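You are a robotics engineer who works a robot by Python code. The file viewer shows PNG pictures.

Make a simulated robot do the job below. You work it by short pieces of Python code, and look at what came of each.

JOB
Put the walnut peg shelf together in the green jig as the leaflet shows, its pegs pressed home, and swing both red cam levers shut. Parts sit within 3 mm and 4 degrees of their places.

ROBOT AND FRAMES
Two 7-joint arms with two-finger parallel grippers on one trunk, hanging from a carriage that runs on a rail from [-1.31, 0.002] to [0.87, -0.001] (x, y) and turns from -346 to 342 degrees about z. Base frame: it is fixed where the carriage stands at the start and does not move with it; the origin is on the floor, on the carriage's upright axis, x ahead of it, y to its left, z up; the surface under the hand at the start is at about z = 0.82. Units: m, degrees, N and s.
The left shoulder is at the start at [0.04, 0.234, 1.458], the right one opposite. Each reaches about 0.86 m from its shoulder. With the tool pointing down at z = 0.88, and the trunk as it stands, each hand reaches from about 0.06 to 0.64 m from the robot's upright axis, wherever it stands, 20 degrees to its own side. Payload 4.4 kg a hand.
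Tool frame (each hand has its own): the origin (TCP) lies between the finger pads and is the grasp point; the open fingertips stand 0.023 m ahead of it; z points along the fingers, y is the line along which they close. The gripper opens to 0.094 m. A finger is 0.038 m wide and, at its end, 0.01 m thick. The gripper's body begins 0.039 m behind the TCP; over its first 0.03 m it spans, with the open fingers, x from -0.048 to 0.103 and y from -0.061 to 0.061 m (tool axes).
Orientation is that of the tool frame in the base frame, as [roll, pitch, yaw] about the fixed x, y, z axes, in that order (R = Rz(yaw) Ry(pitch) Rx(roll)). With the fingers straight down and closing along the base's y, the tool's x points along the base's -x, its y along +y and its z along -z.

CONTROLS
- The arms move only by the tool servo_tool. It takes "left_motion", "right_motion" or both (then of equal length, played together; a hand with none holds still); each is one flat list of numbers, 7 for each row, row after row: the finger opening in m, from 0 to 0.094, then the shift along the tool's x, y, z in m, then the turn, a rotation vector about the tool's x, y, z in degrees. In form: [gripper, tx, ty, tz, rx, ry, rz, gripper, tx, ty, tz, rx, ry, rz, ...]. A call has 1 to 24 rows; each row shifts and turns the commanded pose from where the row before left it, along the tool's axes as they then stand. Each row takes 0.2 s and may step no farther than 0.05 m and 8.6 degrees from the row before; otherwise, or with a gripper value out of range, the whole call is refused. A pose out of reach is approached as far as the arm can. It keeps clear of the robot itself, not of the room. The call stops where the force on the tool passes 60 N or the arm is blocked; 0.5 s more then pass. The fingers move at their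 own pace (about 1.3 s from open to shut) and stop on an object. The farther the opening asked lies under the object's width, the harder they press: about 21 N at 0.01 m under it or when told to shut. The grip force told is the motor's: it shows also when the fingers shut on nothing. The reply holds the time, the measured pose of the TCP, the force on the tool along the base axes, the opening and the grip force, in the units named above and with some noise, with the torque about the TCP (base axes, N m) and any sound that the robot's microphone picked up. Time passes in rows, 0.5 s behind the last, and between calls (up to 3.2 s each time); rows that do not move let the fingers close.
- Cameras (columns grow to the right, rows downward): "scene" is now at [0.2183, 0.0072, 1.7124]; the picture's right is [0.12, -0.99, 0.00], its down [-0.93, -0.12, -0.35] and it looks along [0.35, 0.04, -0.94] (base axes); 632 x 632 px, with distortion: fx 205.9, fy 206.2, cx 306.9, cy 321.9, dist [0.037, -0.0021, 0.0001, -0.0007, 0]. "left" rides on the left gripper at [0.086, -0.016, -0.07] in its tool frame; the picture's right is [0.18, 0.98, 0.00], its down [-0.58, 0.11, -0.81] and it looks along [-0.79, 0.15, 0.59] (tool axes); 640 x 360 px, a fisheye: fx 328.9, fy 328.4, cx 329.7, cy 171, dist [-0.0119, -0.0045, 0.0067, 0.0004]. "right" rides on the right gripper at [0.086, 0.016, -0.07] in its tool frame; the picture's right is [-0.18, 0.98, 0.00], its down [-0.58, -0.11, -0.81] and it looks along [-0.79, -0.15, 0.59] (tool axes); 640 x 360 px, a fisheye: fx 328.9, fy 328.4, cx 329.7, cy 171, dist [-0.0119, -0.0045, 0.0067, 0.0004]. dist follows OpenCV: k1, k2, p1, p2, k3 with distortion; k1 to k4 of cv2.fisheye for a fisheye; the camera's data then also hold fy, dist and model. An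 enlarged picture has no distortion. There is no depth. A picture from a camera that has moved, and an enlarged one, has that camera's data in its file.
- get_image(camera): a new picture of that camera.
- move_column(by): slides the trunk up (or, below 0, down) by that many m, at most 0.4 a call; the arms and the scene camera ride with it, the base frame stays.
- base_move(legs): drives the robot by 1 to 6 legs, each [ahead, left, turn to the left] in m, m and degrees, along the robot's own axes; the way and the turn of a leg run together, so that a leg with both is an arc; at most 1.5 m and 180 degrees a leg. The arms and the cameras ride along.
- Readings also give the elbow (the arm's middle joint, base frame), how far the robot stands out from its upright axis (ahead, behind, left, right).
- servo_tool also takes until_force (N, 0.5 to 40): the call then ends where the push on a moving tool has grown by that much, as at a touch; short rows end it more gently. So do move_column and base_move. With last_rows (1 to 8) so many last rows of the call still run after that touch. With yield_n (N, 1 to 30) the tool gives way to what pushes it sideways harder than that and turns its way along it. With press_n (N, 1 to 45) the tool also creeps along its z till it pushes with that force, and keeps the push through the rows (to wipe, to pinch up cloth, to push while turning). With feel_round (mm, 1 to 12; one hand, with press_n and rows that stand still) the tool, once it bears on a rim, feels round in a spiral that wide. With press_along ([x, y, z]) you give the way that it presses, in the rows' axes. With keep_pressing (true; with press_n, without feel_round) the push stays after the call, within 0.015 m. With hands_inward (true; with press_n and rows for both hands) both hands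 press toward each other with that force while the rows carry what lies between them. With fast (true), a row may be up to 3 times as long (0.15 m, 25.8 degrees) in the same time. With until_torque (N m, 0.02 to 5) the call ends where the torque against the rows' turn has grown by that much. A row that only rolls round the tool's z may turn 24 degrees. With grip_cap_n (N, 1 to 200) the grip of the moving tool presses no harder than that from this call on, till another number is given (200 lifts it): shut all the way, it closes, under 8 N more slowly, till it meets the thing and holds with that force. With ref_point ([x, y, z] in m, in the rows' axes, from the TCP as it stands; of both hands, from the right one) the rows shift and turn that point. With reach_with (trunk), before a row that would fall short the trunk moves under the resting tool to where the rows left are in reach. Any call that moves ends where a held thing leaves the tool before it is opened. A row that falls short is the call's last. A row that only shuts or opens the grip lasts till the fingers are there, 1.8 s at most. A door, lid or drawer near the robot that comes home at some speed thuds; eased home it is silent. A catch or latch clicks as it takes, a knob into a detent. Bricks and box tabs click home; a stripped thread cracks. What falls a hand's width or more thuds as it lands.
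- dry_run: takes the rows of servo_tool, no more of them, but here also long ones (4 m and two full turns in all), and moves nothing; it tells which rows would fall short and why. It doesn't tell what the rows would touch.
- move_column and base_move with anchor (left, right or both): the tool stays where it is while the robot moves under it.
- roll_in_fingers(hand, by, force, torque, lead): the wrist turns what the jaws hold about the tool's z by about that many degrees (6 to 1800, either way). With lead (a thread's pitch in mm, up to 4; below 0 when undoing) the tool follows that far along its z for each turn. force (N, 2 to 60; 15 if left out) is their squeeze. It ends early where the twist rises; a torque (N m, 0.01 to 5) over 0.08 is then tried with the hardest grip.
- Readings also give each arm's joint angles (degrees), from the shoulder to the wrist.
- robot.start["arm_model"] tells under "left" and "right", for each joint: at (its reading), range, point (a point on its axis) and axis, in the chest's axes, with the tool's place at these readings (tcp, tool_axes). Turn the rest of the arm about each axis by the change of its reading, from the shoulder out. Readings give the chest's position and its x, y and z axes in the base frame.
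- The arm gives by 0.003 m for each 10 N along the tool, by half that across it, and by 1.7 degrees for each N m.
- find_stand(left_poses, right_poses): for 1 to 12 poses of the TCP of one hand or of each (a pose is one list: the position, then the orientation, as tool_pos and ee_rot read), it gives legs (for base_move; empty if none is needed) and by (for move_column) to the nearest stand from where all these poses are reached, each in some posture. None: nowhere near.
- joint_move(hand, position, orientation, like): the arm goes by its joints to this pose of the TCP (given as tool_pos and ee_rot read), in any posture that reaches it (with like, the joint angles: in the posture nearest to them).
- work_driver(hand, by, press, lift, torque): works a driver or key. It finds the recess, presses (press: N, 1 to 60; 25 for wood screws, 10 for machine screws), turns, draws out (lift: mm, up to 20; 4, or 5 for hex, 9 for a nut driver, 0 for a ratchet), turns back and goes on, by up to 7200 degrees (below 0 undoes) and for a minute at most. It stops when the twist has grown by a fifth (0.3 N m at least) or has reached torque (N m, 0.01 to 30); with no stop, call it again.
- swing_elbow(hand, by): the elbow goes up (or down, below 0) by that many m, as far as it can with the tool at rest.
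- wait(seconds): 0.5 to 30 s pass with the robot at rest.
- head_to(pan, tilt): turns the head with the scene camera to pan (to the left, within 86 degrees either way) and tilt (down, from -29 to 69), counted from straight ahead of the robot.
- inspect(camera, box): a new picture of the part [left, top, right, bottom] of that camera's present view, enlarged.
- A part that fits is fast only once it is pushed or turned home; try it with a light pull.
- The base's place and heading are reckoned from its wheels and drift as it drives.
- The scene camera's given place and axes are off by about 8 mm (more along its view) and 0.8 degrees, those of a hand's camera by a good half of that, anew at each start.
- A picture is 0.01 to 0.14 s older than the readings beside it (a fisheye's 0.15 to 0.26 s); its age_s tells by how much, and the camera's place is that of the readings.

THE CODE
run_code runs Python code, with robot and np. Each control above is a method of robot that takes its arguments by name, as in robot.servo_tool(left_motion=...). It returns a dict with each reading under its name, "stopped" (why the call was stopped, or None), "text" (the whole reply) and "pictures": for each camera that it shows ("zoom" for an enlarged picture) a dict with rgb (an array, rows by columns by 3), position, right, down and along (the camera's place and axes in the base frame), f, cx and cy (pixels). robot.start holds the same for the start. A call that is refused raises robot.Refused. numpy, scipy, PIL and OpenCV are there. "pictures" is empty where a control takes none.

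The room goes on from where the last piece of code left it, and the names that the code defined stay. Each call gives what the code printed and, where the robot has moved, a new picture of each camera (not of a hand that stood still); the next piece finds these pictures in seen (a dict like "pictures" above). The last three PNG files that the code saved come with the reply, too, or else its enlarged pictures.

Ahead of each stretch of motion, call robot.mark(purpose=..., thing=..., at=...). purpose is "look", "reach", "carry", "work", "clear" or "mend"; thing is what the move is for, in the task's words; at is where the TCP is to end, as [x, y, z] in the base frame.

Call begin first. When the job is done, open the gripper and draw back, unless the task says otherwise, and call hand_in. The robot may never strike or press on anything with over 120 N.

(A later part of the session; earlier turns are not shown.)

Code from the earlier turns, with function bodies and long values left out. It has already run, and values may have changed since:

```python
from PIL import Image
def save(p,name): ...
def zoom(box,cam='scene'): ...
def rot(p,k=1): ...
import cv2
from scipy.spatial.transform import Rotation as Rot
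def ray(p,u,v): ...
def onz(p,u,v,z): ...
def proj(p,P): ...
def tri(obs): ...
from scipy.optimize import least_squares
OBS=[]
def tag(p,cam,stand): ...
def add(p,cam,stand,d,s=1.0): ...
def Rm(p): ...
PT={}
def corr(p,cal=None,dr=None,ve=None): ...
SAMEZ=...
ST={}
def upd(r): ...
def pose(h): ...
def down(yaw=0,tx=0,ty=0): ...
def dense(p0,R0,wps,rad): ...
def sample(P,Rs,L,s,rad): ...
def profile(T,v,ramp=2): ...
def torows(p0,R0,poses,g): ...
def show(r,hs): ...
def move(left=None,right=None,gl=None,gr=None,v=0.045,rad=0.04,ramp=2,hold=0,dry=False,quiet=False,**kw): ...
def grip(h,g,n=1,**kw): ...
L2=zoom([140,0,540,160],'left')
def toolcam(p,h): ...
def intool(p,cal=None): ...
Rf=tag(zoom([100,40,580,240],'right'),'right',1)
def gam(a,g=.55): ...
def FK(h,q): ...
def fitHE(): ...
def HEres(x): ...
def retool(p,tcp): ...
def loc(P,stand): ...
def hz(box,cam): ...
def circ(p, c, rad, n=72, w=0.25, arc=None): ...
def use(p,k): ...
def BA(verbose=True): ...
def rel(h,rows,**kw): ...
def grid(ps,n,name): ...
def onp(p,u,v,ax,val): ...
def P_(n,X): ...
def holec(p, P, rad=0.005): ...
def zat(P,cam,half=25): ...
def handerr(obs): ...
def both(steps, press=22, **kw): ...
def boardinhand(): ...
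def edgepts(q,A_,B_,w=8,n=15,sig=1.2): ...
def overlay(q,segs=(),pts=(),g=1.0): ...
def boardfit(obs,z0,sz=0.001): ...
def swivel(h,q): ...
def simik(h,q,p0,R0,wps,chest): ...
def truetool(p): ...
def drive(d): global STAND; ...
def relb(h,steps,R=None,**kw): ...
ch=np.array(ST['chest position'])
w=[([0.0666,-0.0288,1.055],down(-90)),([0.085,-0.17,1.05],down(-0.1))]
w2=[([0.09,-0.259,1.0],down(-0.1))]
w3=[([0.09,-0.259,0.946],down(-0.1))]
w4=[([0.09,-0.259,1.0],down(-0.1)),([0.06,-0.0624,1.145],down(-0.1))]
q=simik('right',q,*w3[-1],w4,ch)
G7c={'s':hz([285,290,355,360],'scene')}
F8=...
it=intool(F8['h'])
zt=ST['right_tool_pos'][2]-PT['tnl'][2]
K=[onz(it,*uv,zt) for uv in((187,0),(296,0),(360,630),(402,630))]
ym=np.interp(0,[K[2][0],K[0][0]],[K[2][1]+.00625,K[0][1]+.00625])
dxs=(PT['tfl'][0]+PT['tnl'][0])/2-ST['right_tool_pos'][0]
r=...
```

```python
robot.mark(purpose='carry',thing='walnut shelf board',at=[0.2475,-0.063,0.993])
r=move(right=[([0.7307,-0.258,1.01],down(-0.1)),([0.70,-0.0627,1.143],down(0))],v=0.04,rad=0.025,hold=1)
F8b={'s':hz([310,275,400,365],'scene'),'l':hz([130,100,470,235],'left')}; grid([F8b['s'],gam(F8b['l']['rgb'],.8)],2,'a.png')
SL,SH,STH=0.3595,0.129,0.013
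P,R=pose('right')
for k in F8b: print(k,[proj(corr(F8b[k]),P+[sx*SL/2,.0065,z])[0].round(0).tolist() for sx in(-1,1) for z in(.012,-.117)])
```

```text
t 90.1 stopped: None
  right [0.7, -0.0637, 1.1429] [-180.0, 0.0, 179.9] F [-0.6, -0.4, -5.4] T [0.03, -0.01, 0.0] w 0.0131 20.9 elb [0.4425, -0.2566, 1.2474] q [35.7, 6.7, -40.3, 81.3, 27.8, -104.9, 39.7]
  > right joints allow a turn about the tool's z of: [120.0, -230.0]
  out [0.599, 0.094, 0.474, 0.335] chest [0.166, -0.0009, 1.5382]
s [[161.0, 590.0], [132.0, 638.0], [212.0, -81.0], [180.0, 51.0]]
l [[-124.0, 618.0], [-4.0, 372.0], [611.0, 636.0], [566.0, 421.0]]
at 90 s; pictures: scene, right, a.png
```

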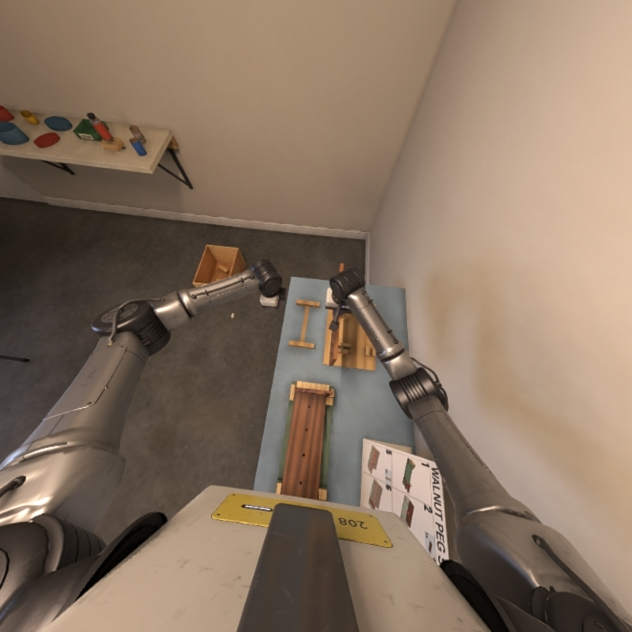

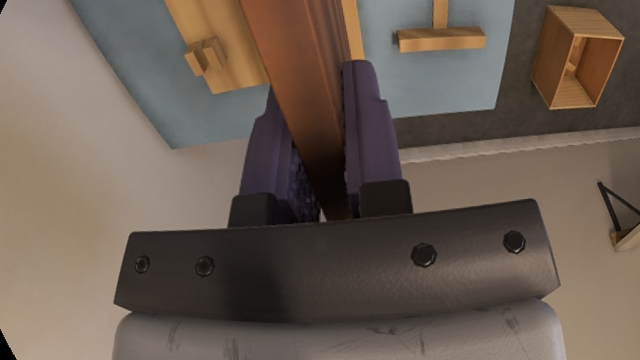

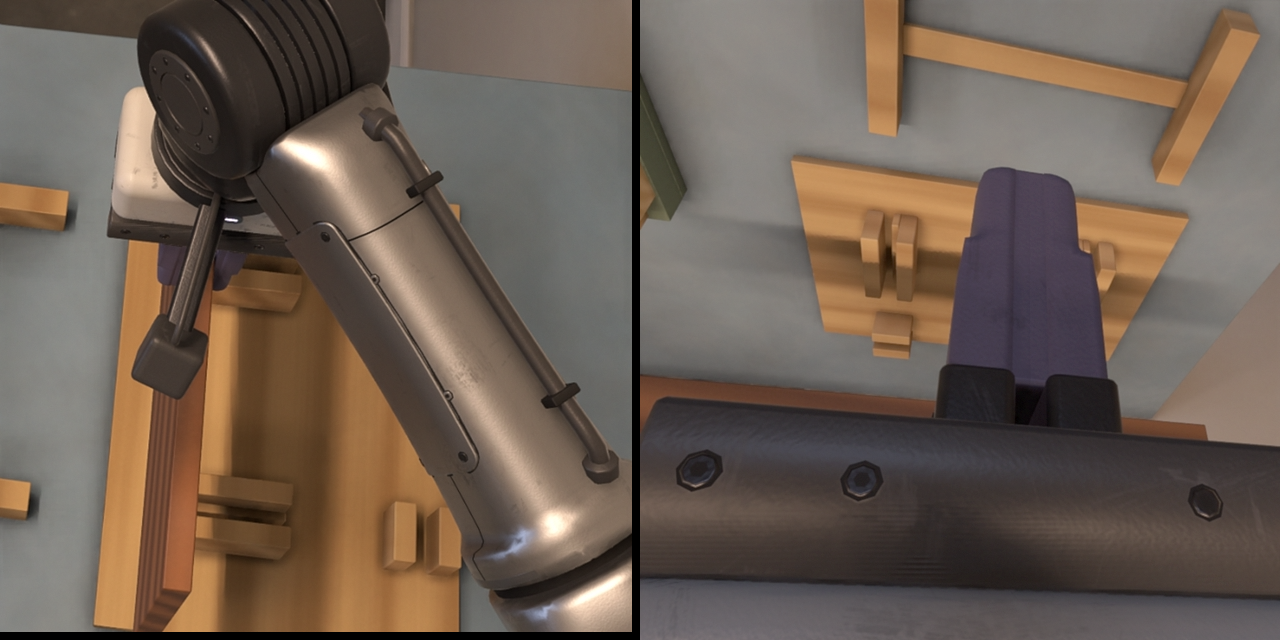

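```python
r=drive(-0.4525)
if not r['stopped']:
    r=move(right=[([0.2478,-0.0627,1.130],down(0))],hold=2,v=.02)
    def look9():
        D={'sn':hz([322,355,358,395],'scene'),'sf':hz([322,258,358,294],'scene'),'ln':hz([100,165,165,225],'left'),'lf':hz([410,190,475,245],'left')}
        grid([D['sn'],D['sf'],gam(D['ln']['rgb'],.8),gam(D['lf']['rgb'],.8)],2,'a.png'); return D
    H9=look9(); H9w={'s':hz([275,330,365,420],'scene'),'l':hz([110,0,300,130],'left'),'l2':hz([370,20,520,150],'left')}; grid([H9w['s'],H9w['l'],H9w['l2']],3,'b.png')
    for k,ns in(('s',['cl','cr','jnl','m1','m2']),('l',['cl','snl','m1','m2']),('l2',['m4','jfl','sfl'])): print(k,{n:proj(corr(H9w[k]),PT[n])[0].round(0).tolist() for n in ns})
```

```text
t 93.0 stopped: None
  right [0.2481, -0.0645, 1.1435] [-180.0, 0.0, 179.9] F [-0.5, -0.1, -3.6] T [0.01, 0.02, 0.04] w 0.0131 21.0 elb [-0.0099, -0.2571, 1.2489] q [35.6, 6.7, -40.3, 81.3, 27.8, -104.8, 39.7]
  out [0.599, 0.094, 0.474, 0.335] chest [-0.2871, -0.0, 1.5396]
t 94.9 stopped: None
  right [0.2458, -0.0624, 1.1305] [-180.0, 0.0, 179.9] F [0.7, -0.1, -4.2] T [0.03, 0.03, -0.02] w 0.0131 21.3 elb [-0.0138, -0.2566, 1.2442] q [35.1, 6.5, -40.7, 79.7, 27.2, -103.0, 39.4]
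  > left_mean force: [0.08, -0.02, 0.0]
  > right_mean force: [-0.21, -0.03, -4.06]
  > right joints allow a turn about the tool's z of: [120.0, -230.0]
  out [0.599, 0.094, 0.474, 0.334] chest [-0.2875, -0.0, 1.5396]
s {'cl': [201.0, 335.0], 'cr': [336.0, 352.0], 'jnl': [108.0, 420.0], 'm1': [277.0, 197.0], 'm2': [290.0, 71.0]}
l {'cl': [103.0, 303.0], 'snl': [311.0, 183.0], 'm1': [357.0, 396.0], 'm2': [535.0, 422.0]}
l2 {'m4': [73.0, 421.0], 'jfl': [409.0, 229.0], 'sfl': [191.0, 189.0]}
at 95 s; pictures: scene, right, left, a.png, b.png
```

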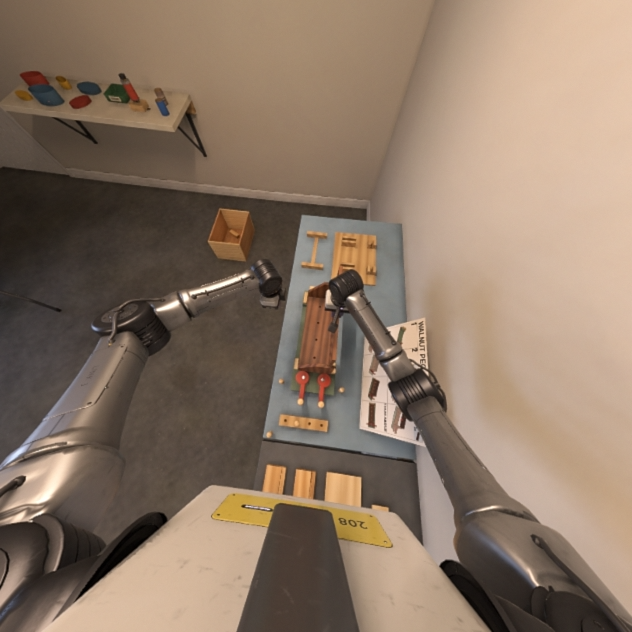

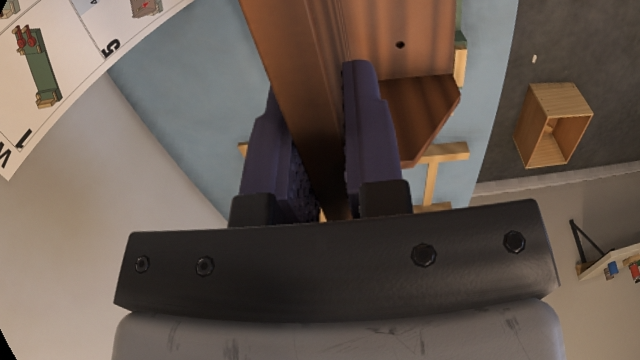

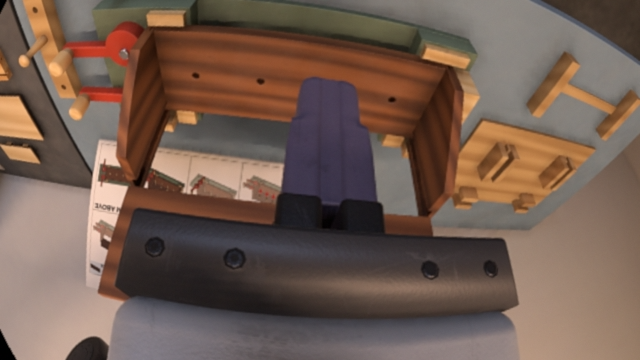

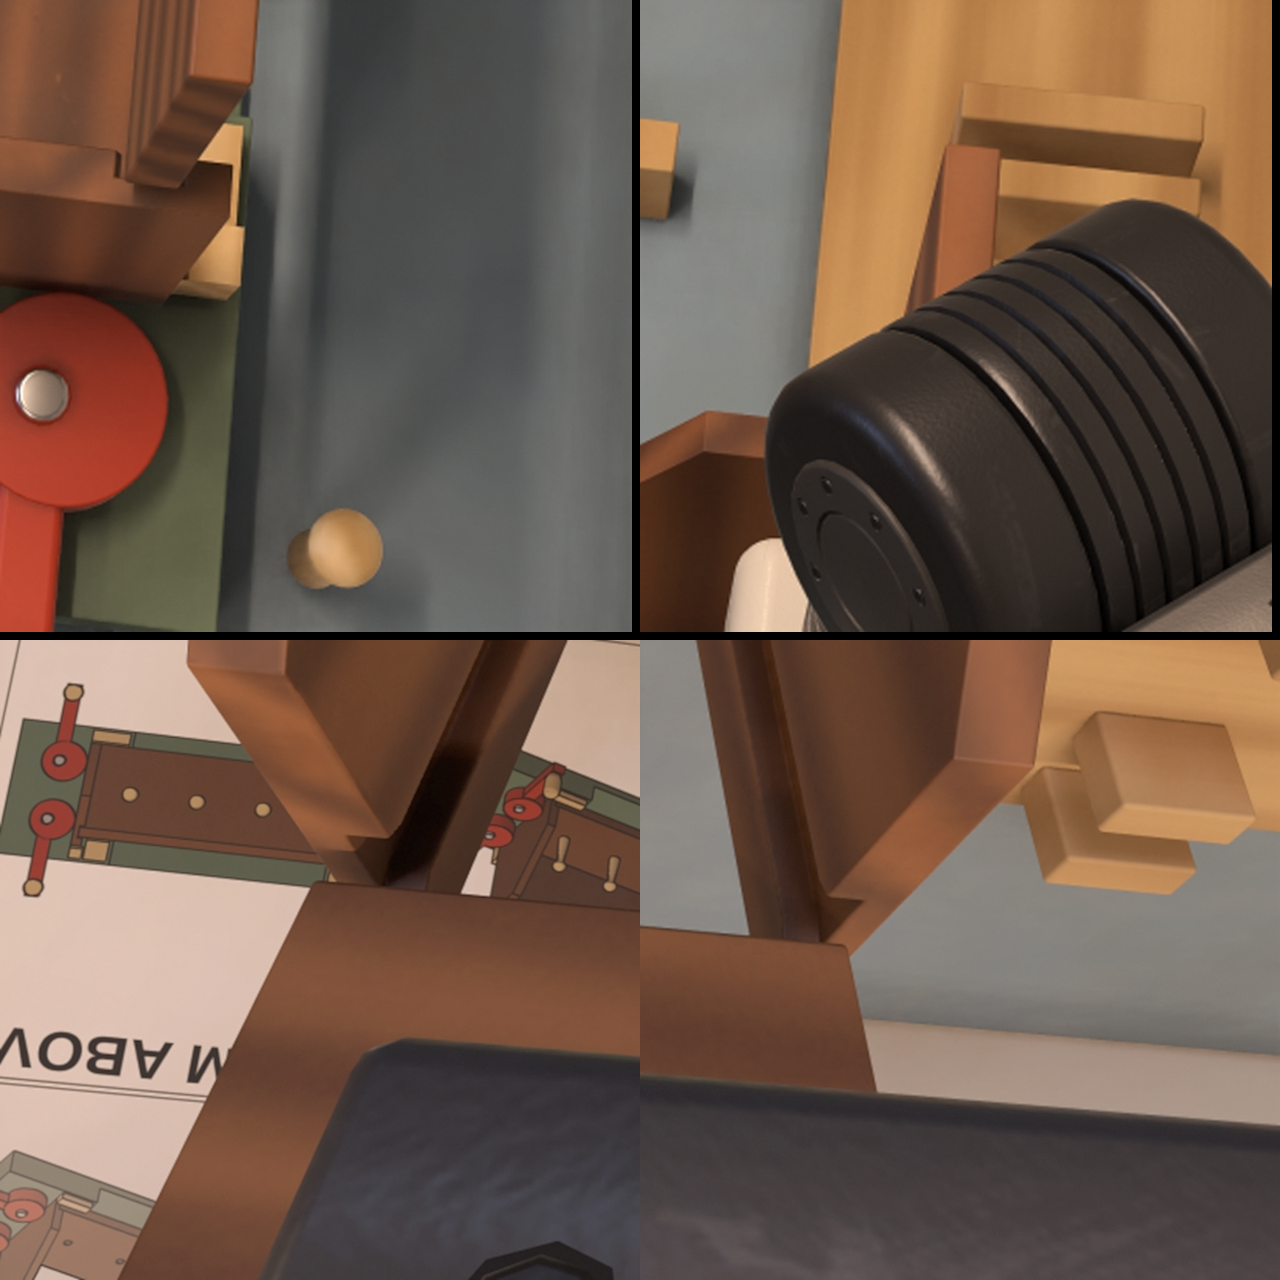

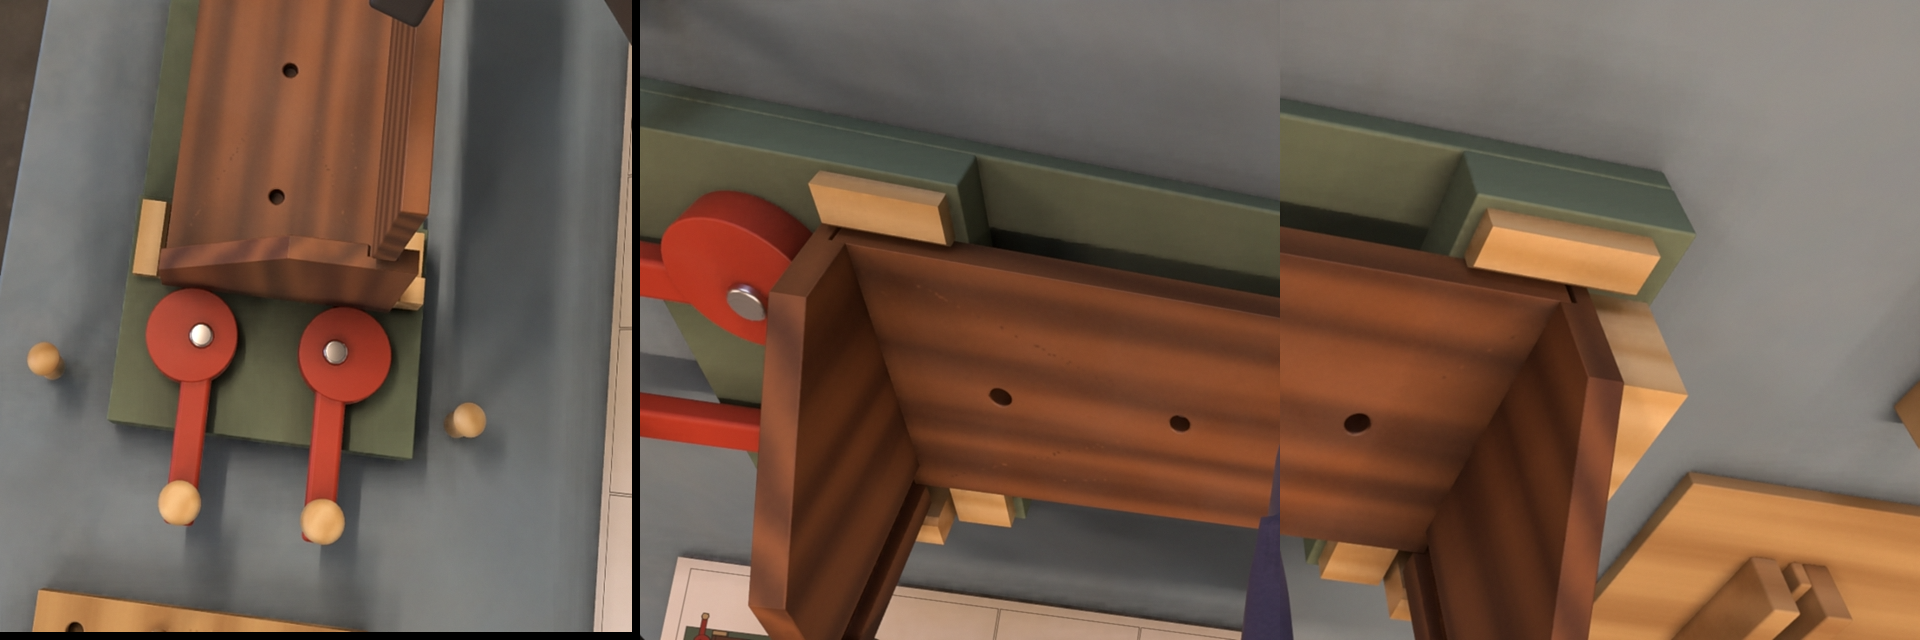

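```python
add(H9w['s'],'scene',9,dict(cl=(201.5,335),cr=(336,352),jnl=(108,420),m1=(276.5,197),m2=(290,70.5),pl=(44,358.5),pr=(470,420),knl=(179.5,502.5),knr=(323.5,521.5)))
add(H9w['l'],'left',9,dict(cl=(105,304),snl=(315,183),m1=(360.5,397),m2=(539.5,423.5)))
add(H9w['l2'],'left',9,dict(m4=(77,424),jfl=(413,232),sfl=(194,192)))
add(H9['ln'],'left',9,dict(Nb1=(346,195),Ng1=(391,198),Nko=(286,34)),3)
add(H9['lf'],'left',9,dict(Fg1=(224,259),Fko=(393,125)),3)
add(H9['sn'],'scene',9,dict(Nb1=(117,178),Ng1=(120,151),No=(232,165)),2)
add(H9['sf'],'scene',9,dict(Fko=(66,411)),2)
SAMEZ[-1].append('Nb1')
BA(['Fg1','Fg2','Nb1','Ng1','Ng2','No','Fo','knl','knr'])
def shelffit(obs):
    def f(x):
        R=Rot.from_rotvec(x[3:6]); return np.concatenate([(proj(corr(p),R.apply(np.array(k)*[x[6]/2,STH/2,x[7]])+x[:3])[0]-uv)/s for p,k,uv,s in obs]+[[(x[6]-SL)/.001,(x[7]-SH)/.001,x[3]/.007,x[4]/.007]])
    s=least_squares(f,[.2475,-.0627,1.012,0,0,0,SL,SH],x_scale=1e-3); x=s.x; print(x[:3],np.degrees(x[3:6]),x[6:],s.fun.round(1))
    R=Rot.from_rotvec(x[3:6]); e=[R.apply([k*x[6]/2,0,0])+x[:3] for k in(-1,1)]; print('ends',e); return x,e
xs,es=shelffit([(H9['sn'],(-1,1,0),(133,181),3),(H9['sn'],(-1,-1,0),(183,186),3),(H9['sn'],(-1,1,1),(187,77),2),(H9['sn'],(-1,-1,1),(250,84),2),(H9['sf'],(1,1,1),(305,145),2),(H9['sf'],(1,-1,1),(360,150),2),(H9['ln'],(-1,1,0),(316,242),3),(H9['lf'],(1,1,0),(207,305),3)])
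```

```text
cost 240.8 rms 0.89 worst [('scene', 7, 'Nko', 5.7), ('scene', 9, 'No', 5.2), ('scene', 7, 'Ng1', 3.8), ('right', 2, 'fko', 2.1), ('scene', 7, 'No', 2.0)]
scene [-0.8 -3.   1.7] [0.61 0.11 0.08]
left [ 3.  -1.5 -4. ] [-0.37  0.02  0.06]
right [-0.6  1.8  4.1] [-0.21  0.13 -0.16]
{0: [0.0, -0.0, 0.0], 1: [-0.3, 0.3, -0.2], 2: [0.2, 0.0, 0.4], 3: [-0.2, 0.1, -0.3], 4: [-0.2, -0.2, 0.6], 5: [0.2, -0.0, 0.2], 6: [0.0, -0.1, -0.1], 7: [0.2, -0.1, -0.0], 8: [0.2, -0.1, 0.5], 9: [-0.9, -0.1, 0.2]}
Fg1 [ 0.4289 -0.0543  1.0048] [0.8 0.8 0.9]
Fg2 [ 0.429  -0.0711  1.0047] [0.8 0.8 0.9]
Fo [ 0.4351 -0.082   1.0047] [0.8 0.8 0.9]
Nb1 [ 0.068  -0.0544  1.0048] [1.1 0.9 0.9]
Ng1 [ 0.0742 -0.0547  1.0047] [1.1 0.9 0.9]
Ng2 [ 0.0711 -0.0709  1.0047] [1.2 1.  0.9]
No [ 0.0692 -0.0815  1.0047] [1.3 1.  0.9]
knl [-0.0666  0.0333  0.9117] [1.2 0.9 2.3]
knr [-0.0671 -0.049   0.908 ] [1.3 1.  5.1]
[ 0.246  -0.0633  1.0129] [-0.4154  0.051  -0.1372] [0.3598 0.1286] [-1.6  0.2  0.1  0.8 -0.2 -0.4  0.9  0.  -0.5 -0.1  0.2  0.1  0.4 -0.1
 -0.2  0.3  0.3 -0.4 -1.   0.1]
ends [array([ 0.0661, -0.0629,  1.0131]), array([ 0.426 , -0.0637,  1.0127])]
at 95 s; pictures: none, as the robot has not moved
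```

```python
N=[]
for o in OBS:
    if o[0] is G7c['s'] and o[1] in('Ng1','Ng2'): o=(o[0],o[1].replace('g','b'))+o[2:]
    if o[0] is H9['ln'] and o[1]=='Nko': o=(o[0],'Nko',189,27,3)
    if o[0] is H9['sn'] and o[1]=='No': o=(o[0],'No',230,205,2)
    N.append(o)
OBS[:]=N; SAMEZ[-1].append('Nb2')
BA(['Fg1','Fg2','Nb1','Nb2','Ng1','No','Nko','Fo'])
SO=[(H9['sn'],(-1,1,0),(131,181),3),(H9['sn'],(-1,-1,0),(183,186),3),(H9['sn'],(-1,1,1),(187,77),2),(H9['sn'],(-1,-1,1),(250,84),2),(H9['sf'],(1,1,1),(305,145),2),(H9['sf'],(1,-1,1),(360,150),2),(H9['ln'],(-1,1,0),(316,242),3),(H9['lf'],(1,1,0),(207,305),3)]
xs,es=shelffit(SO)
gn=(PT['Nb1']+PT['Nb2'])/2; gf=(PT['Fg1']+PT['Fg2'])/2; print(gn,gf,(gn-es[0])*1000,(gf-es[1])*1000)
```

```text
cost 158.5 rms 0.71 worst [('scene', 7, 'Nko', 2.2), ('right', 2, 'fko', 2.1), ('scene', 1, 'tnl', 1.8), ('left', 9, 'Nko', 1.8), ('left', 1, 'sfl', 1.7)]
scene [-2.1 -2.7  1.9] [0.64 0.18 0.04]
left [ 3.  -1.5 -3.9] [-0.37  0.03  0.06]
right [-0.6  1.7  4.1] [-0.25  0.14 -0.17]
{0: [0.0, 0.0, 0.0], 1: [-0.2, 0.2, -0.3], 2: [0.1, 0.0, 0.4], 3: [-0.1, 0.1, -0.3], 4: [-0.3, -0.1, 0.6], 5: [0.1, 0.1, 0.1], 6: [-0.1, 0.1, -0.2], 7: [-0.7, 0.1, -0.3], 8: [-0.0, 0.1, 0.5], 9: [-0.3, -0.2, 0.7]}
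Fg1 [ 0.4287 -0.0538  1.0059] [0.8 0.8 0.9]
Fg2 [ 0.4288 -0.0707  1.0058] [0.8 0.8 0.9]
Fo [ 0.4349 -0.0816  1.0059] [0.8 0.8 0.9]
Nb1 [ 0.0686 -0.0542  1.0058] [1.1 0.9 0.9]
Nb2 [ 0.0688 -0.0703  1.0059] [1.2 1.  0.9]
Ng1 [ 0.075  -0.0541  1.0058] [1.1 0.9 0.9]
Nko [ 0.0637 -0.0105  1.006 ] [1.1 1.  0.9]
No [ 0.0654 -0.081   1.0059] [1.1 0.9 0.9]
[ 0.2462 -0.0628  1.0133] [-0.481   0.0292 -0.1016] [0.3595 0.1286] [-1.   0.2  0.1  0.8 -0.2 -0.5  1.  -0.1 -0.4 -0.1  0.3  0.2 -0.  -0.4
  0.1  0.3 -0.  -0.4 -1.2  0.1]
ends [array([ 0.0665, -0.0625,  1.0134]), array([ 0.426 , -0.0631,  1.0133])]
[ 0.0687 -0.0622  1.0059] [ 0.4287 -0.0623  1.0058] [ 2.1765  0.2264 -7.5749] [ 2.7924  0.8412 -7.4032]
at 95 s; pictures: none, as the robot has not moved
```

```python
J9={'s':hz([300,352,342,382],'scene'),'s2':hz([322,356,340,374],'scene'),'l':hz([112,20,175,110],'left'),'l2':hz([108,150,160,200],'left')}
grid([gam(J9[k]['rgb'],.7) for k in J9],2,'a.png')
Image.fromarray(gam(cv2.resize(G7c['s']['rgb'][240:430,140:500],None,fx=3,fy=3,interpolation=cv2.INTER_CUBIC),.7)).save('b.png')
```

```text
at 95 s; pictures: a.png, b.png
```

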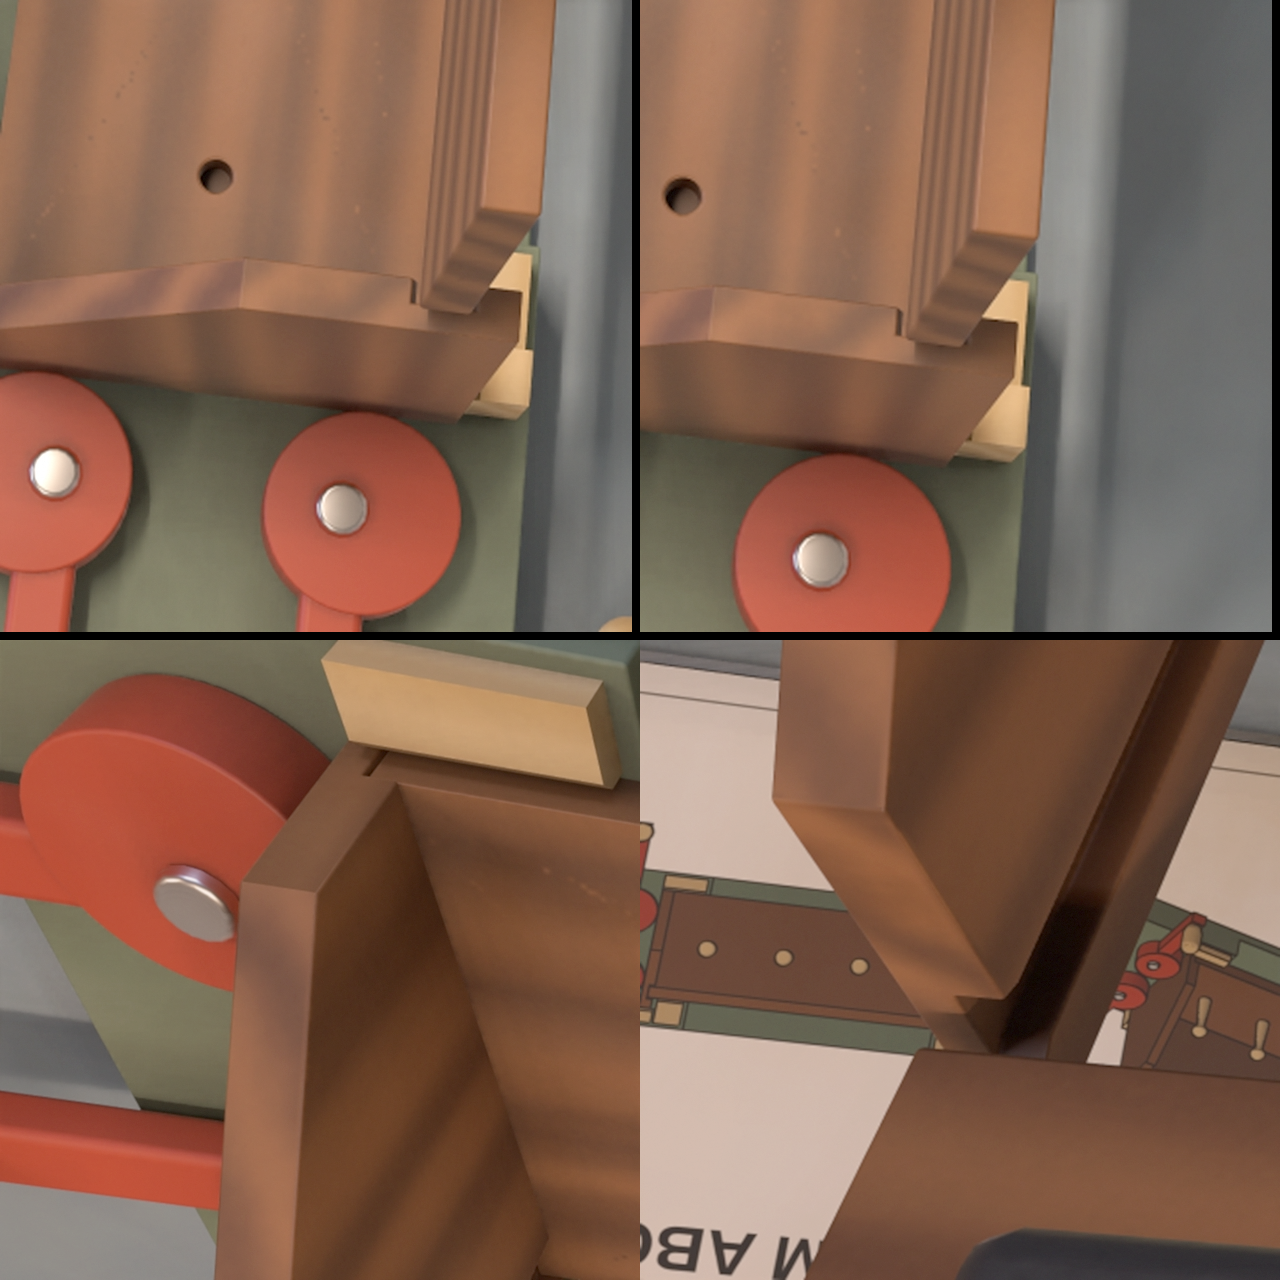

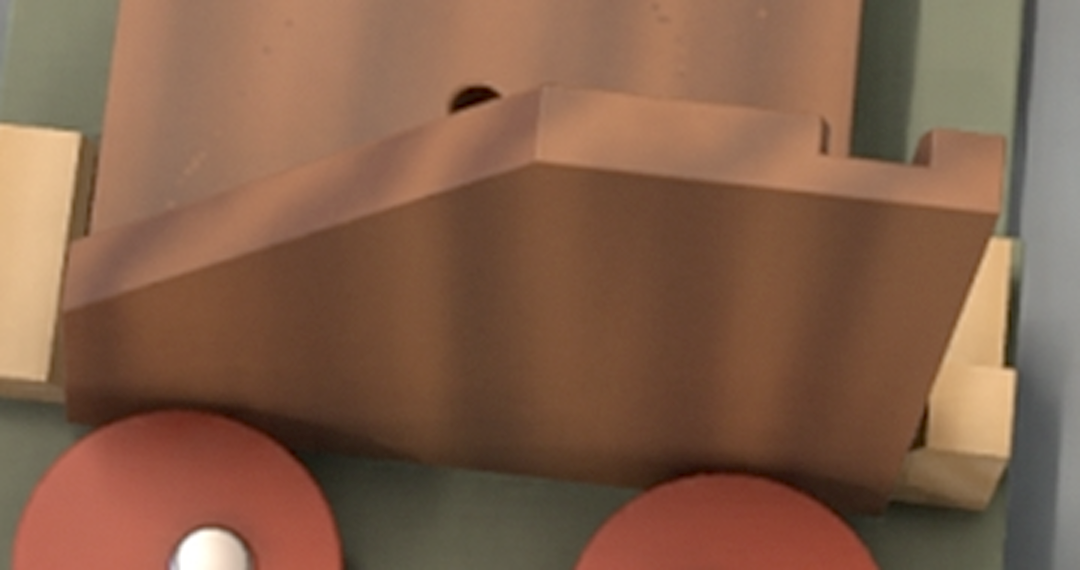

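```python
OBS[:]=[o for o in OBS if not(o[1] in('Nko','No','Nb1','Nb2','Ng1'))]
add(G7c['s'],'scene',7,dict(Nko=(318.3,293.7),Nki=(321,268),No=(472.3,310.7),Nb1=(413.7,291.2),Nb2=(449.7,295.5),Ng1=(414.5,278.5)))
add(J9['s'],'scene',9,dict(Nko=(241,308),Nki=(245,261),Ng1=(413,279),Nb1=(411,302),No=(518,338),m1=(216,176),cr=(342,509)),1.5)
add(J9['l2'],'left',9,dict(Nko=(134,160),Nki=(245,170),Nb1=(317,356),Ng1=(364,360)),3)
SAMEZ[-1].append('Nki')
BA(['Fg1','Fg2','Nb1','Nb2','Ng1','No','Nko','Nki','Fo'])
xs,es=shelffit(SO)
gn=(PT['Nb1']+PT['Nb2'])/2; gf=(PT['Fg1']+PT['Fg2'])/2; print(gn,gf,(gn-es[0])*1000,(gf-es[1])*1000)
q=corr(J9['l']); print('low top outer',onp(q,244,241,1,.062),'inner',onp(q,318,251,1,.062),'foot inner',onp(q,398,143,1,.062),'rabbet',onp(q,360,135,1,.062),onp(q,370,137,1,.062))
```

```text
cost 149.6 rms 0.68 worst [('right', 2, 'fko', 2.1), ('scene', 1, 'tnl', 1.8), ('left', 1, 'snl', 1.7), ('left', 1, 'sfl', 1.7), ('left', 1, 'bnr', 1.7)]
scene [-1.2 -2.9  1.8] [0.62 0.13 0.07]
left [ 3.  -1.5 -4. ] [-0.38  0.03  0.07]
right [-0.6  1.7  4.1] [-0.23  0.13 -0.16]
{0: [0.0, 0.0, 0.0], 1: [-0.2, 0.3, -0.2], 2: [0.1, 0.0, 0.4], 3: [-0.1, 0.1, -0.3], 4: [-0.3, -0.2, 0.6], 5: [0.1, 0.0, 0.2], 6: [-0.1, -0.0, -0.1], 7: [-0.4, -0.0, -0.1], 8: [0.0, -0.1, 0.5], 9: [-0.5, -0.2, 0.5]}
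Fg1 [ 0.4288 -0.0541  1.0055] [0.8 0.8 0.9]
Fg2 [ 0.4289 -0.071   1.0054] [0.8 0.8 0.9]
Fo [ 0.435  -0.0818  1.0054] [0.8 0.8 0.9]
Nb1 [ 0.0687 -0.0537  1.0055] [1.1 0.9 0.9]
Nb2 [ 0.0685 -0.0702  1.0054] [1.2 1.  0.9]
Ng1 [ 0.0747 -0.0537  1.0055] [1.  0.9 0.9]
Nki [ 0.0746 -0.0111  1.0054] [1.1 0.9 0.9]
Nko [ 0.0622 -0.0111  1.0054] [1.1 0.9 0.9]
No [ 0.0628 -0.0809  1.0054] [1.1 0.9 0.9]
[ 0.2462 -0.0629  1.0132] [-0.3893  0.0437 -0.1268] [0.3595 0.1288] [-1.2  0.3 -0.1  0.8 -0.3 -0.4  0.9  0.1 -0.4 -0.1  0.3  0.2  0.4  0.
  0.   0.2  0.  -0.2 -1.   0.1]
ends [array([ 0.0664, -0.0625,  1.0133]), array([ 0.4259, -0.0633,  1.0131])]
[ 0.0686 -0.0619  1.0054] [ 0.4288 -0.0625  1.0054] [ 2.1943  0.5948 -7.8895] [ 2.9207  0.8342 -7.6352]
low top outer [0.0616 0.062  0.9151] inner [0.0738 0.062  0.9145] foot inner [0.0738 0.062  0.876 ] rabbet [0.0667 0.062  0.8755] [0.0686 0.062  0.8756]
at 95 s; pictures: none, as the robot has not moved
```

```python
r=relb('right',[(.0016,.0005,-.003,0,.5,0),(.001,.0002,-.003,0,.3,0),(.0008,0,-.0017),(.0013,0,0),(0,0,0),(0,0,0)],until_force=3)
def look9():
    D={'sn':hz([322,356,340,374],'scene'),'sf':hz([322,258,358,294],'scene'),'ln':hz([108,160,160,210],'left'),'lf':hz([410,190,460,235],'left')}
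    grid([gam(D[k]['rgb'],.7) for k in D],2,'a.png'); return D
H9=look9()
```

```text
t 96.2 stopped: None
  right [0.2516, -0.0618, 1.1232] [180.0, -0.5, 179.9] F [0.1, 0.5, -4.0] T [0.03, 0.02, 0.02] w 0.0131 20.7 elb [-0.0129, -0.2504, 1.2479] q [35.6, 5.9, -40.8, 76.9, 27.2, -101.6, 38.5]
  > left_mean force: [0.07, 0.1, -0.23]
  > right_mean force: [0.3, 0.32, -3.44]
  > right joints allow a turn about the tool's z of: [130.0, -230.0]
  out [0.599, 0.094, 0.474, 0.33] chest [-0.2875, -0.0, 1.5396]
at 96 s; pictures: scene, right, a.png
```

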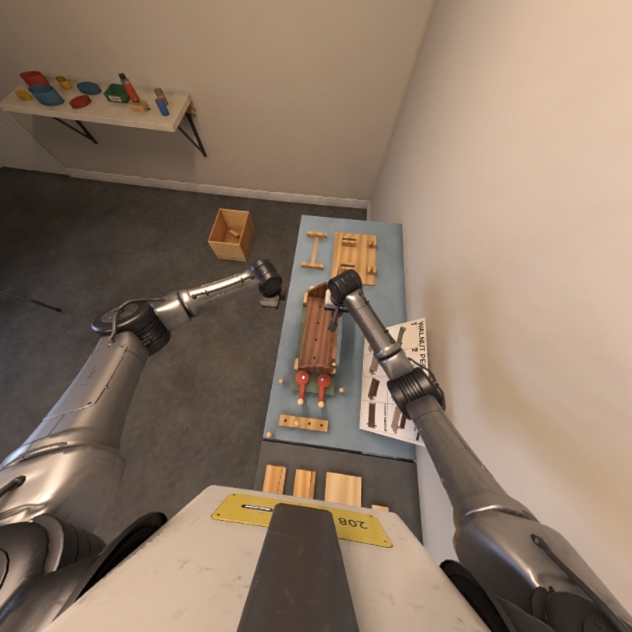

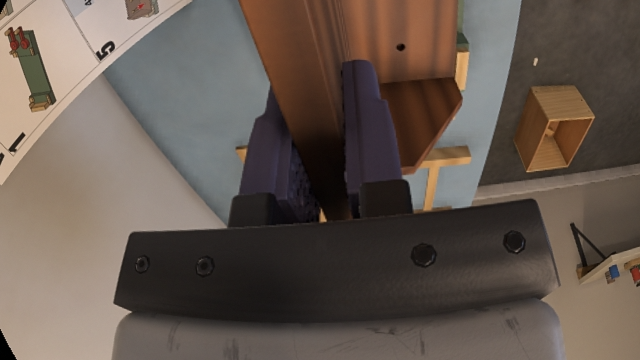

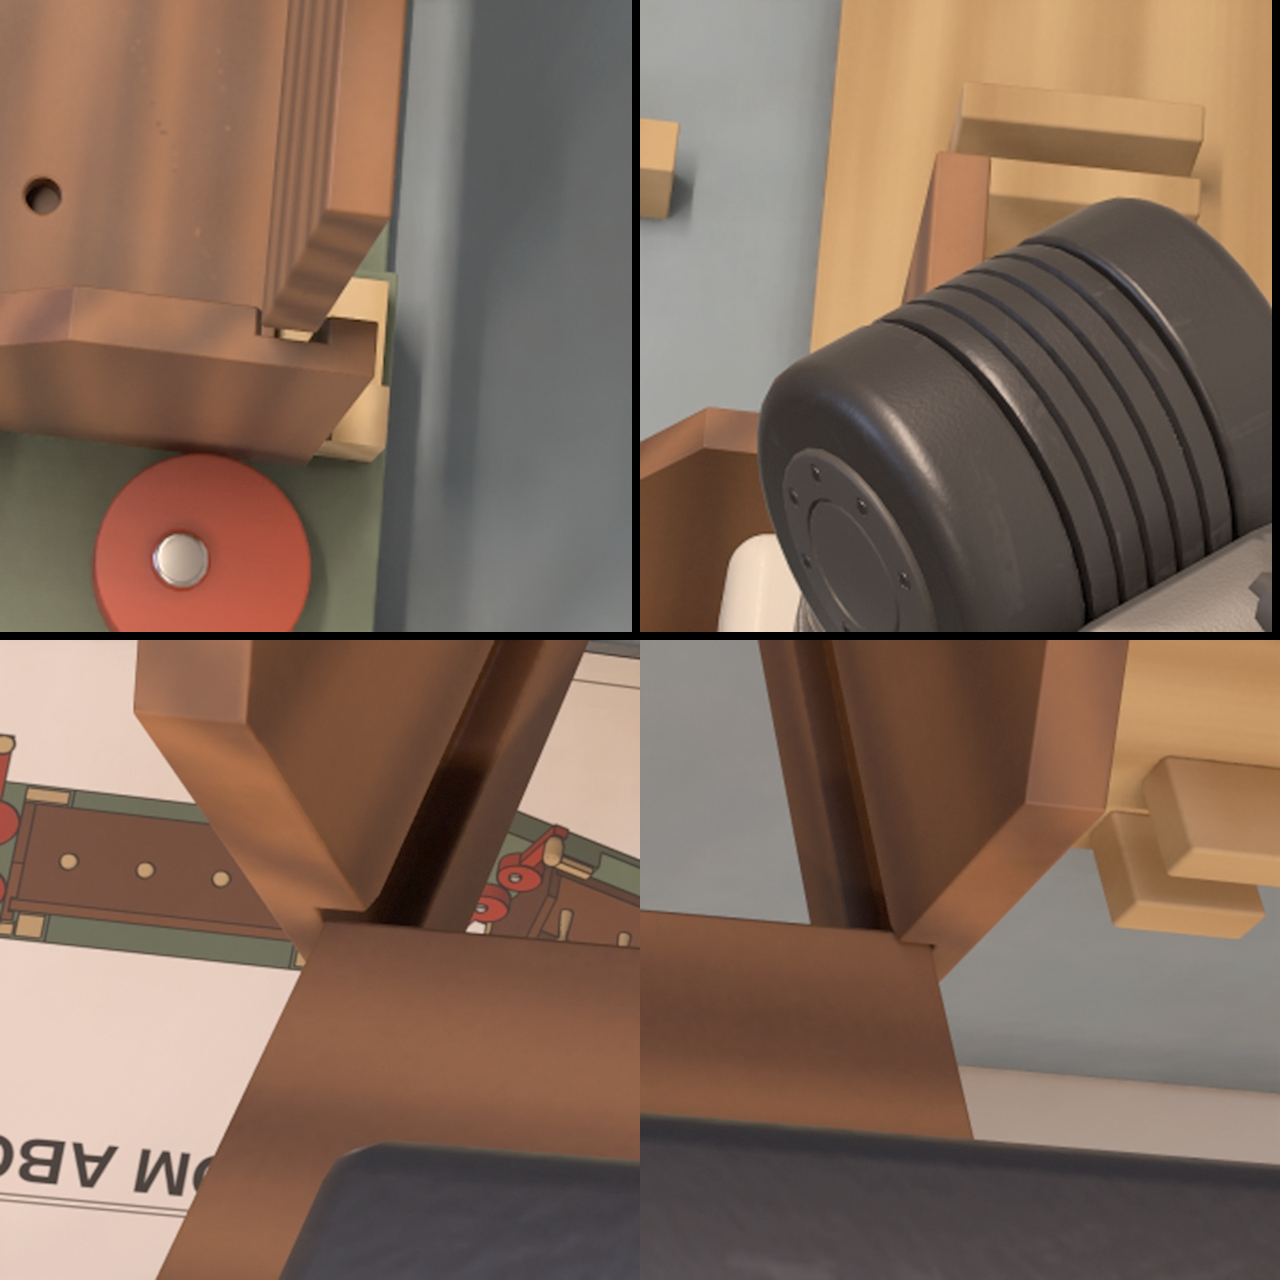

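```python
r=relb('right',[(-.0008,0,-.004),(-.001,0,-.005,0,-.35,0),(-.0008,0,-.005,0,-.35,0)]+[(0,0,-.011)]*10+[(0,0,-.003)]*4,until_force=5)
H9=look9(); grid([hz([110,20,300,215],'left'),hz([360,30,500,230],'left')],2,'b.png')
```

```text
t 102.5 stopped: stopped in row 17 (right hand): the force on the tool changed by as much as was asked; the commanded pose now lies on the row's line, as far along as the tool got
  right [0.2504, -0.0617, 0.9934] [-180.0, 0.0, 179.9] F [-0.3, -1.5, -2.5] T [0.02, -0.11, 0.02] w 0.0131 20.9 elb [-0.0199, -0.2227, 1.2404] q [33.5, 1.5, -42.8, 54.4, 23.3, -80.3, 33.0]
  > right joints allow a turn about the tool's z of: [150.0, -220.0]
  > stopped in row 17 (right hand): the force on the tool changed by as much as was asked; the commanded pose now lies on the row's line, as far along as the tool got
  out [0.599, 0.094, 0.474, 0.306] chest [-0.2875, -0.0, 1.5396]
at 102 s; pictures: scene, right, a.png, b.png
```

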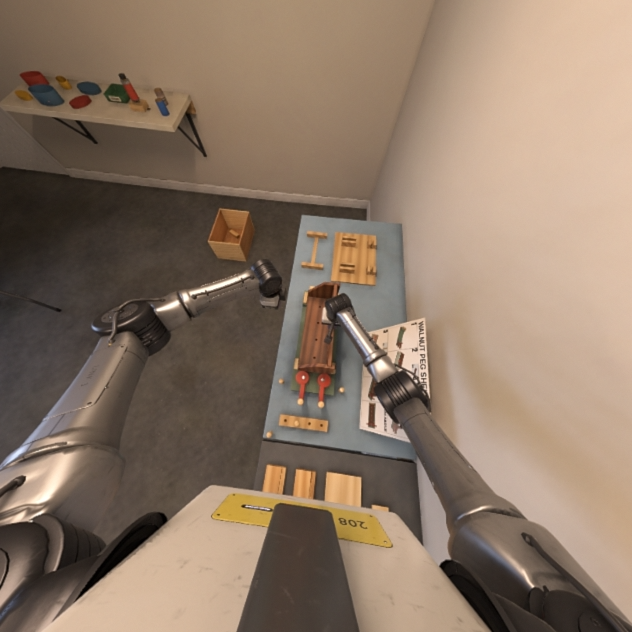

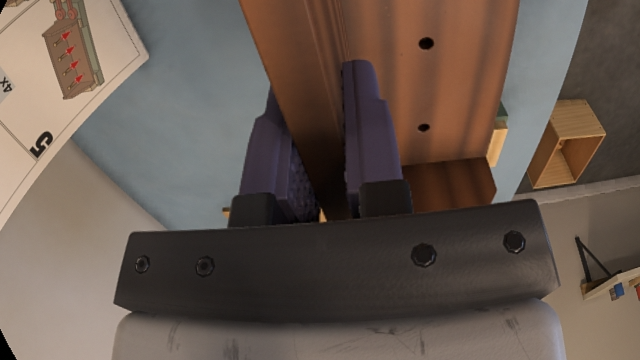

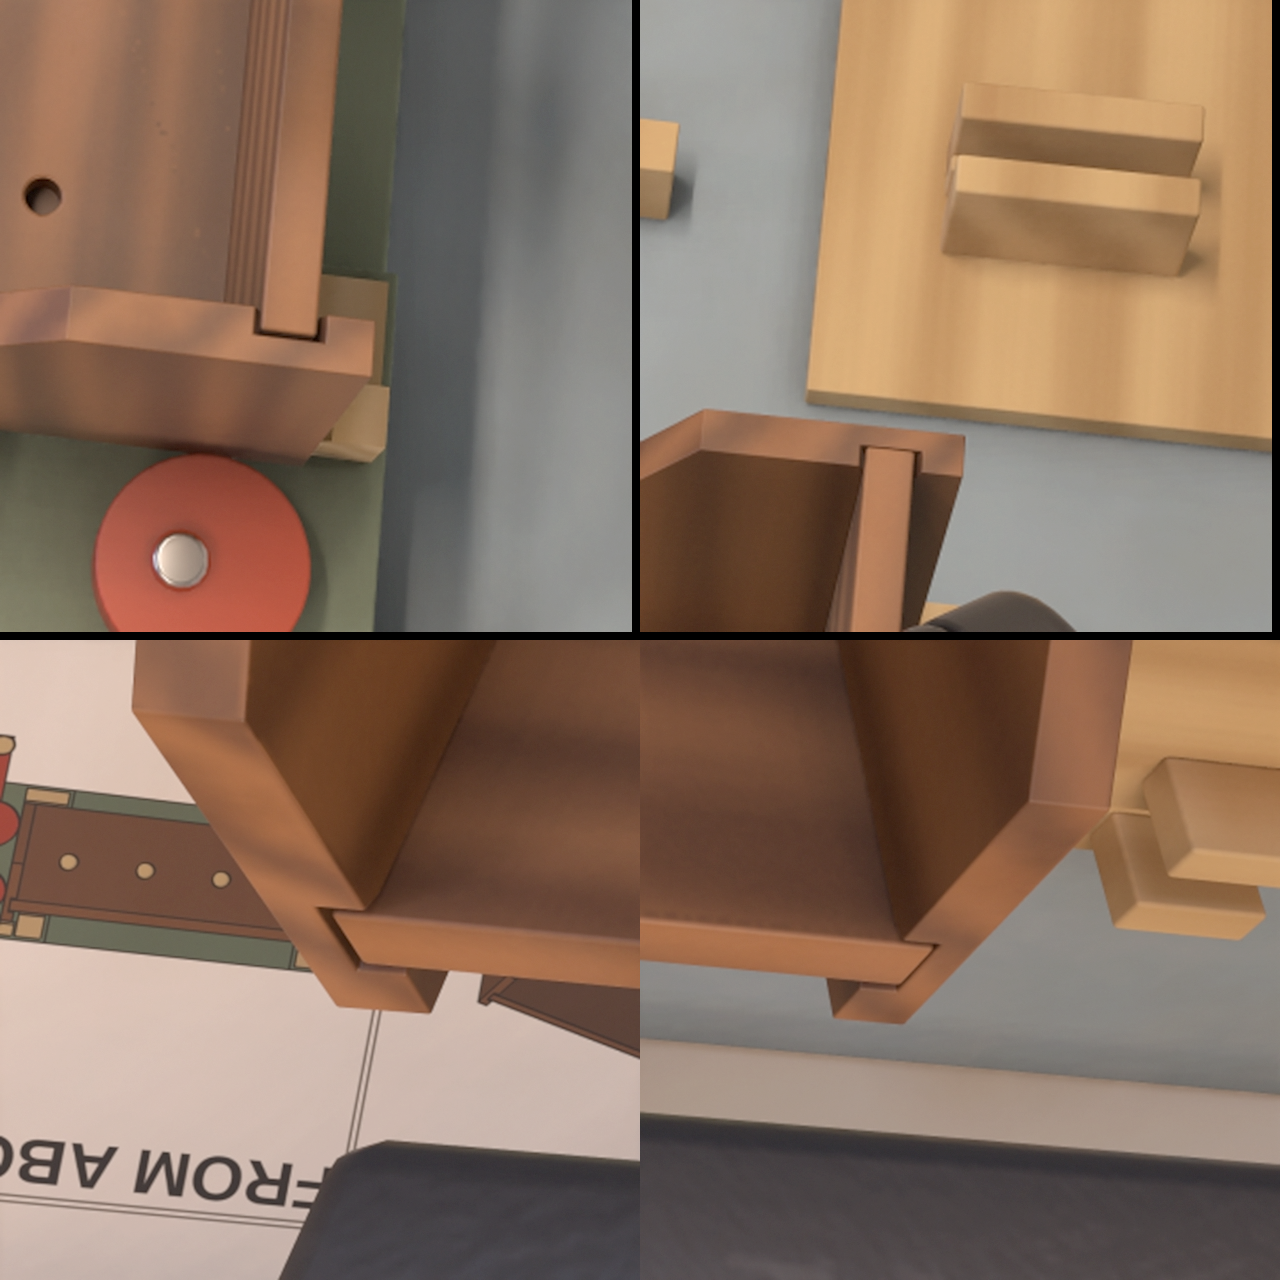

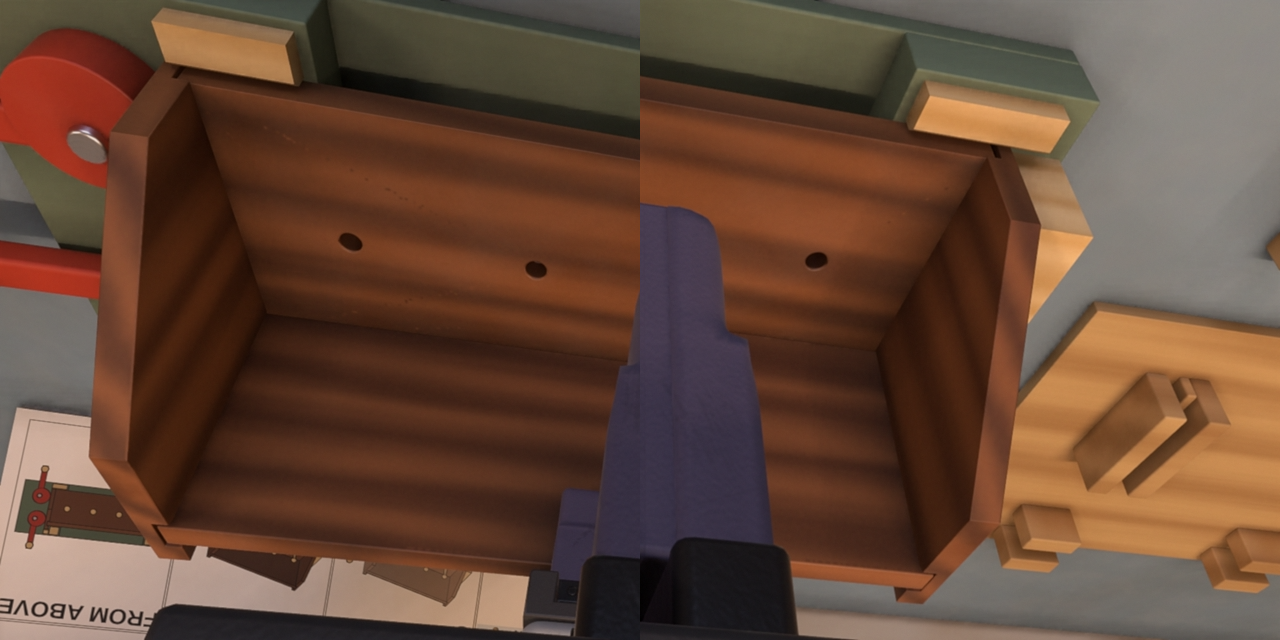

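```python
it=intool(L2); print('rail corners',onp(it,20,520,0,.026),onp(it,542,562,0,.026))
it=intool(Rf); print(onp(it,66,434,0,.026),onp(it,540,396,0,.026),onp(it,25,533,0,.026),onp(it,594,514,0,.026))
M9={'l':hz([245,255,301,315],'scene'),'r':hz([312,285,372,345],'scene')}
def boxsegs(P,R,lo,hi):
    import itertools
    c=[np.array(v) for v in itertools.product(*zip(lo,hi))]
    return [(P+R.apply(a),P+R.apply(b)) for i,a in enumerate(c) for b in c[i+1:] if (a!=b).sum()==1]
ims=[gam(M9['l']['rgb'],.7),gam(M9['r']['rgb'],.7)]
for k,h in(('l','left'),('r','right')): ims.append(overlay(corr(M9[k]),boxsegs(*pose(h),(-.048,-.048,-.069),(.026,.048,-.039)),g=.7))
grid(ims,2,'a.png')
```

```text
rail corners [ 0.026  -0.0474 -0.0399] [ 0.026   0.0472 -0.04  ]
[ 0.026  -0.0473 -0.0391] [ 0.026   0.0473 -0.0396] [ 0.026  -0.0465 -0.0586] [ 0.026   0.0467 -0.0588]
at 102 s; pictures: a.png
```

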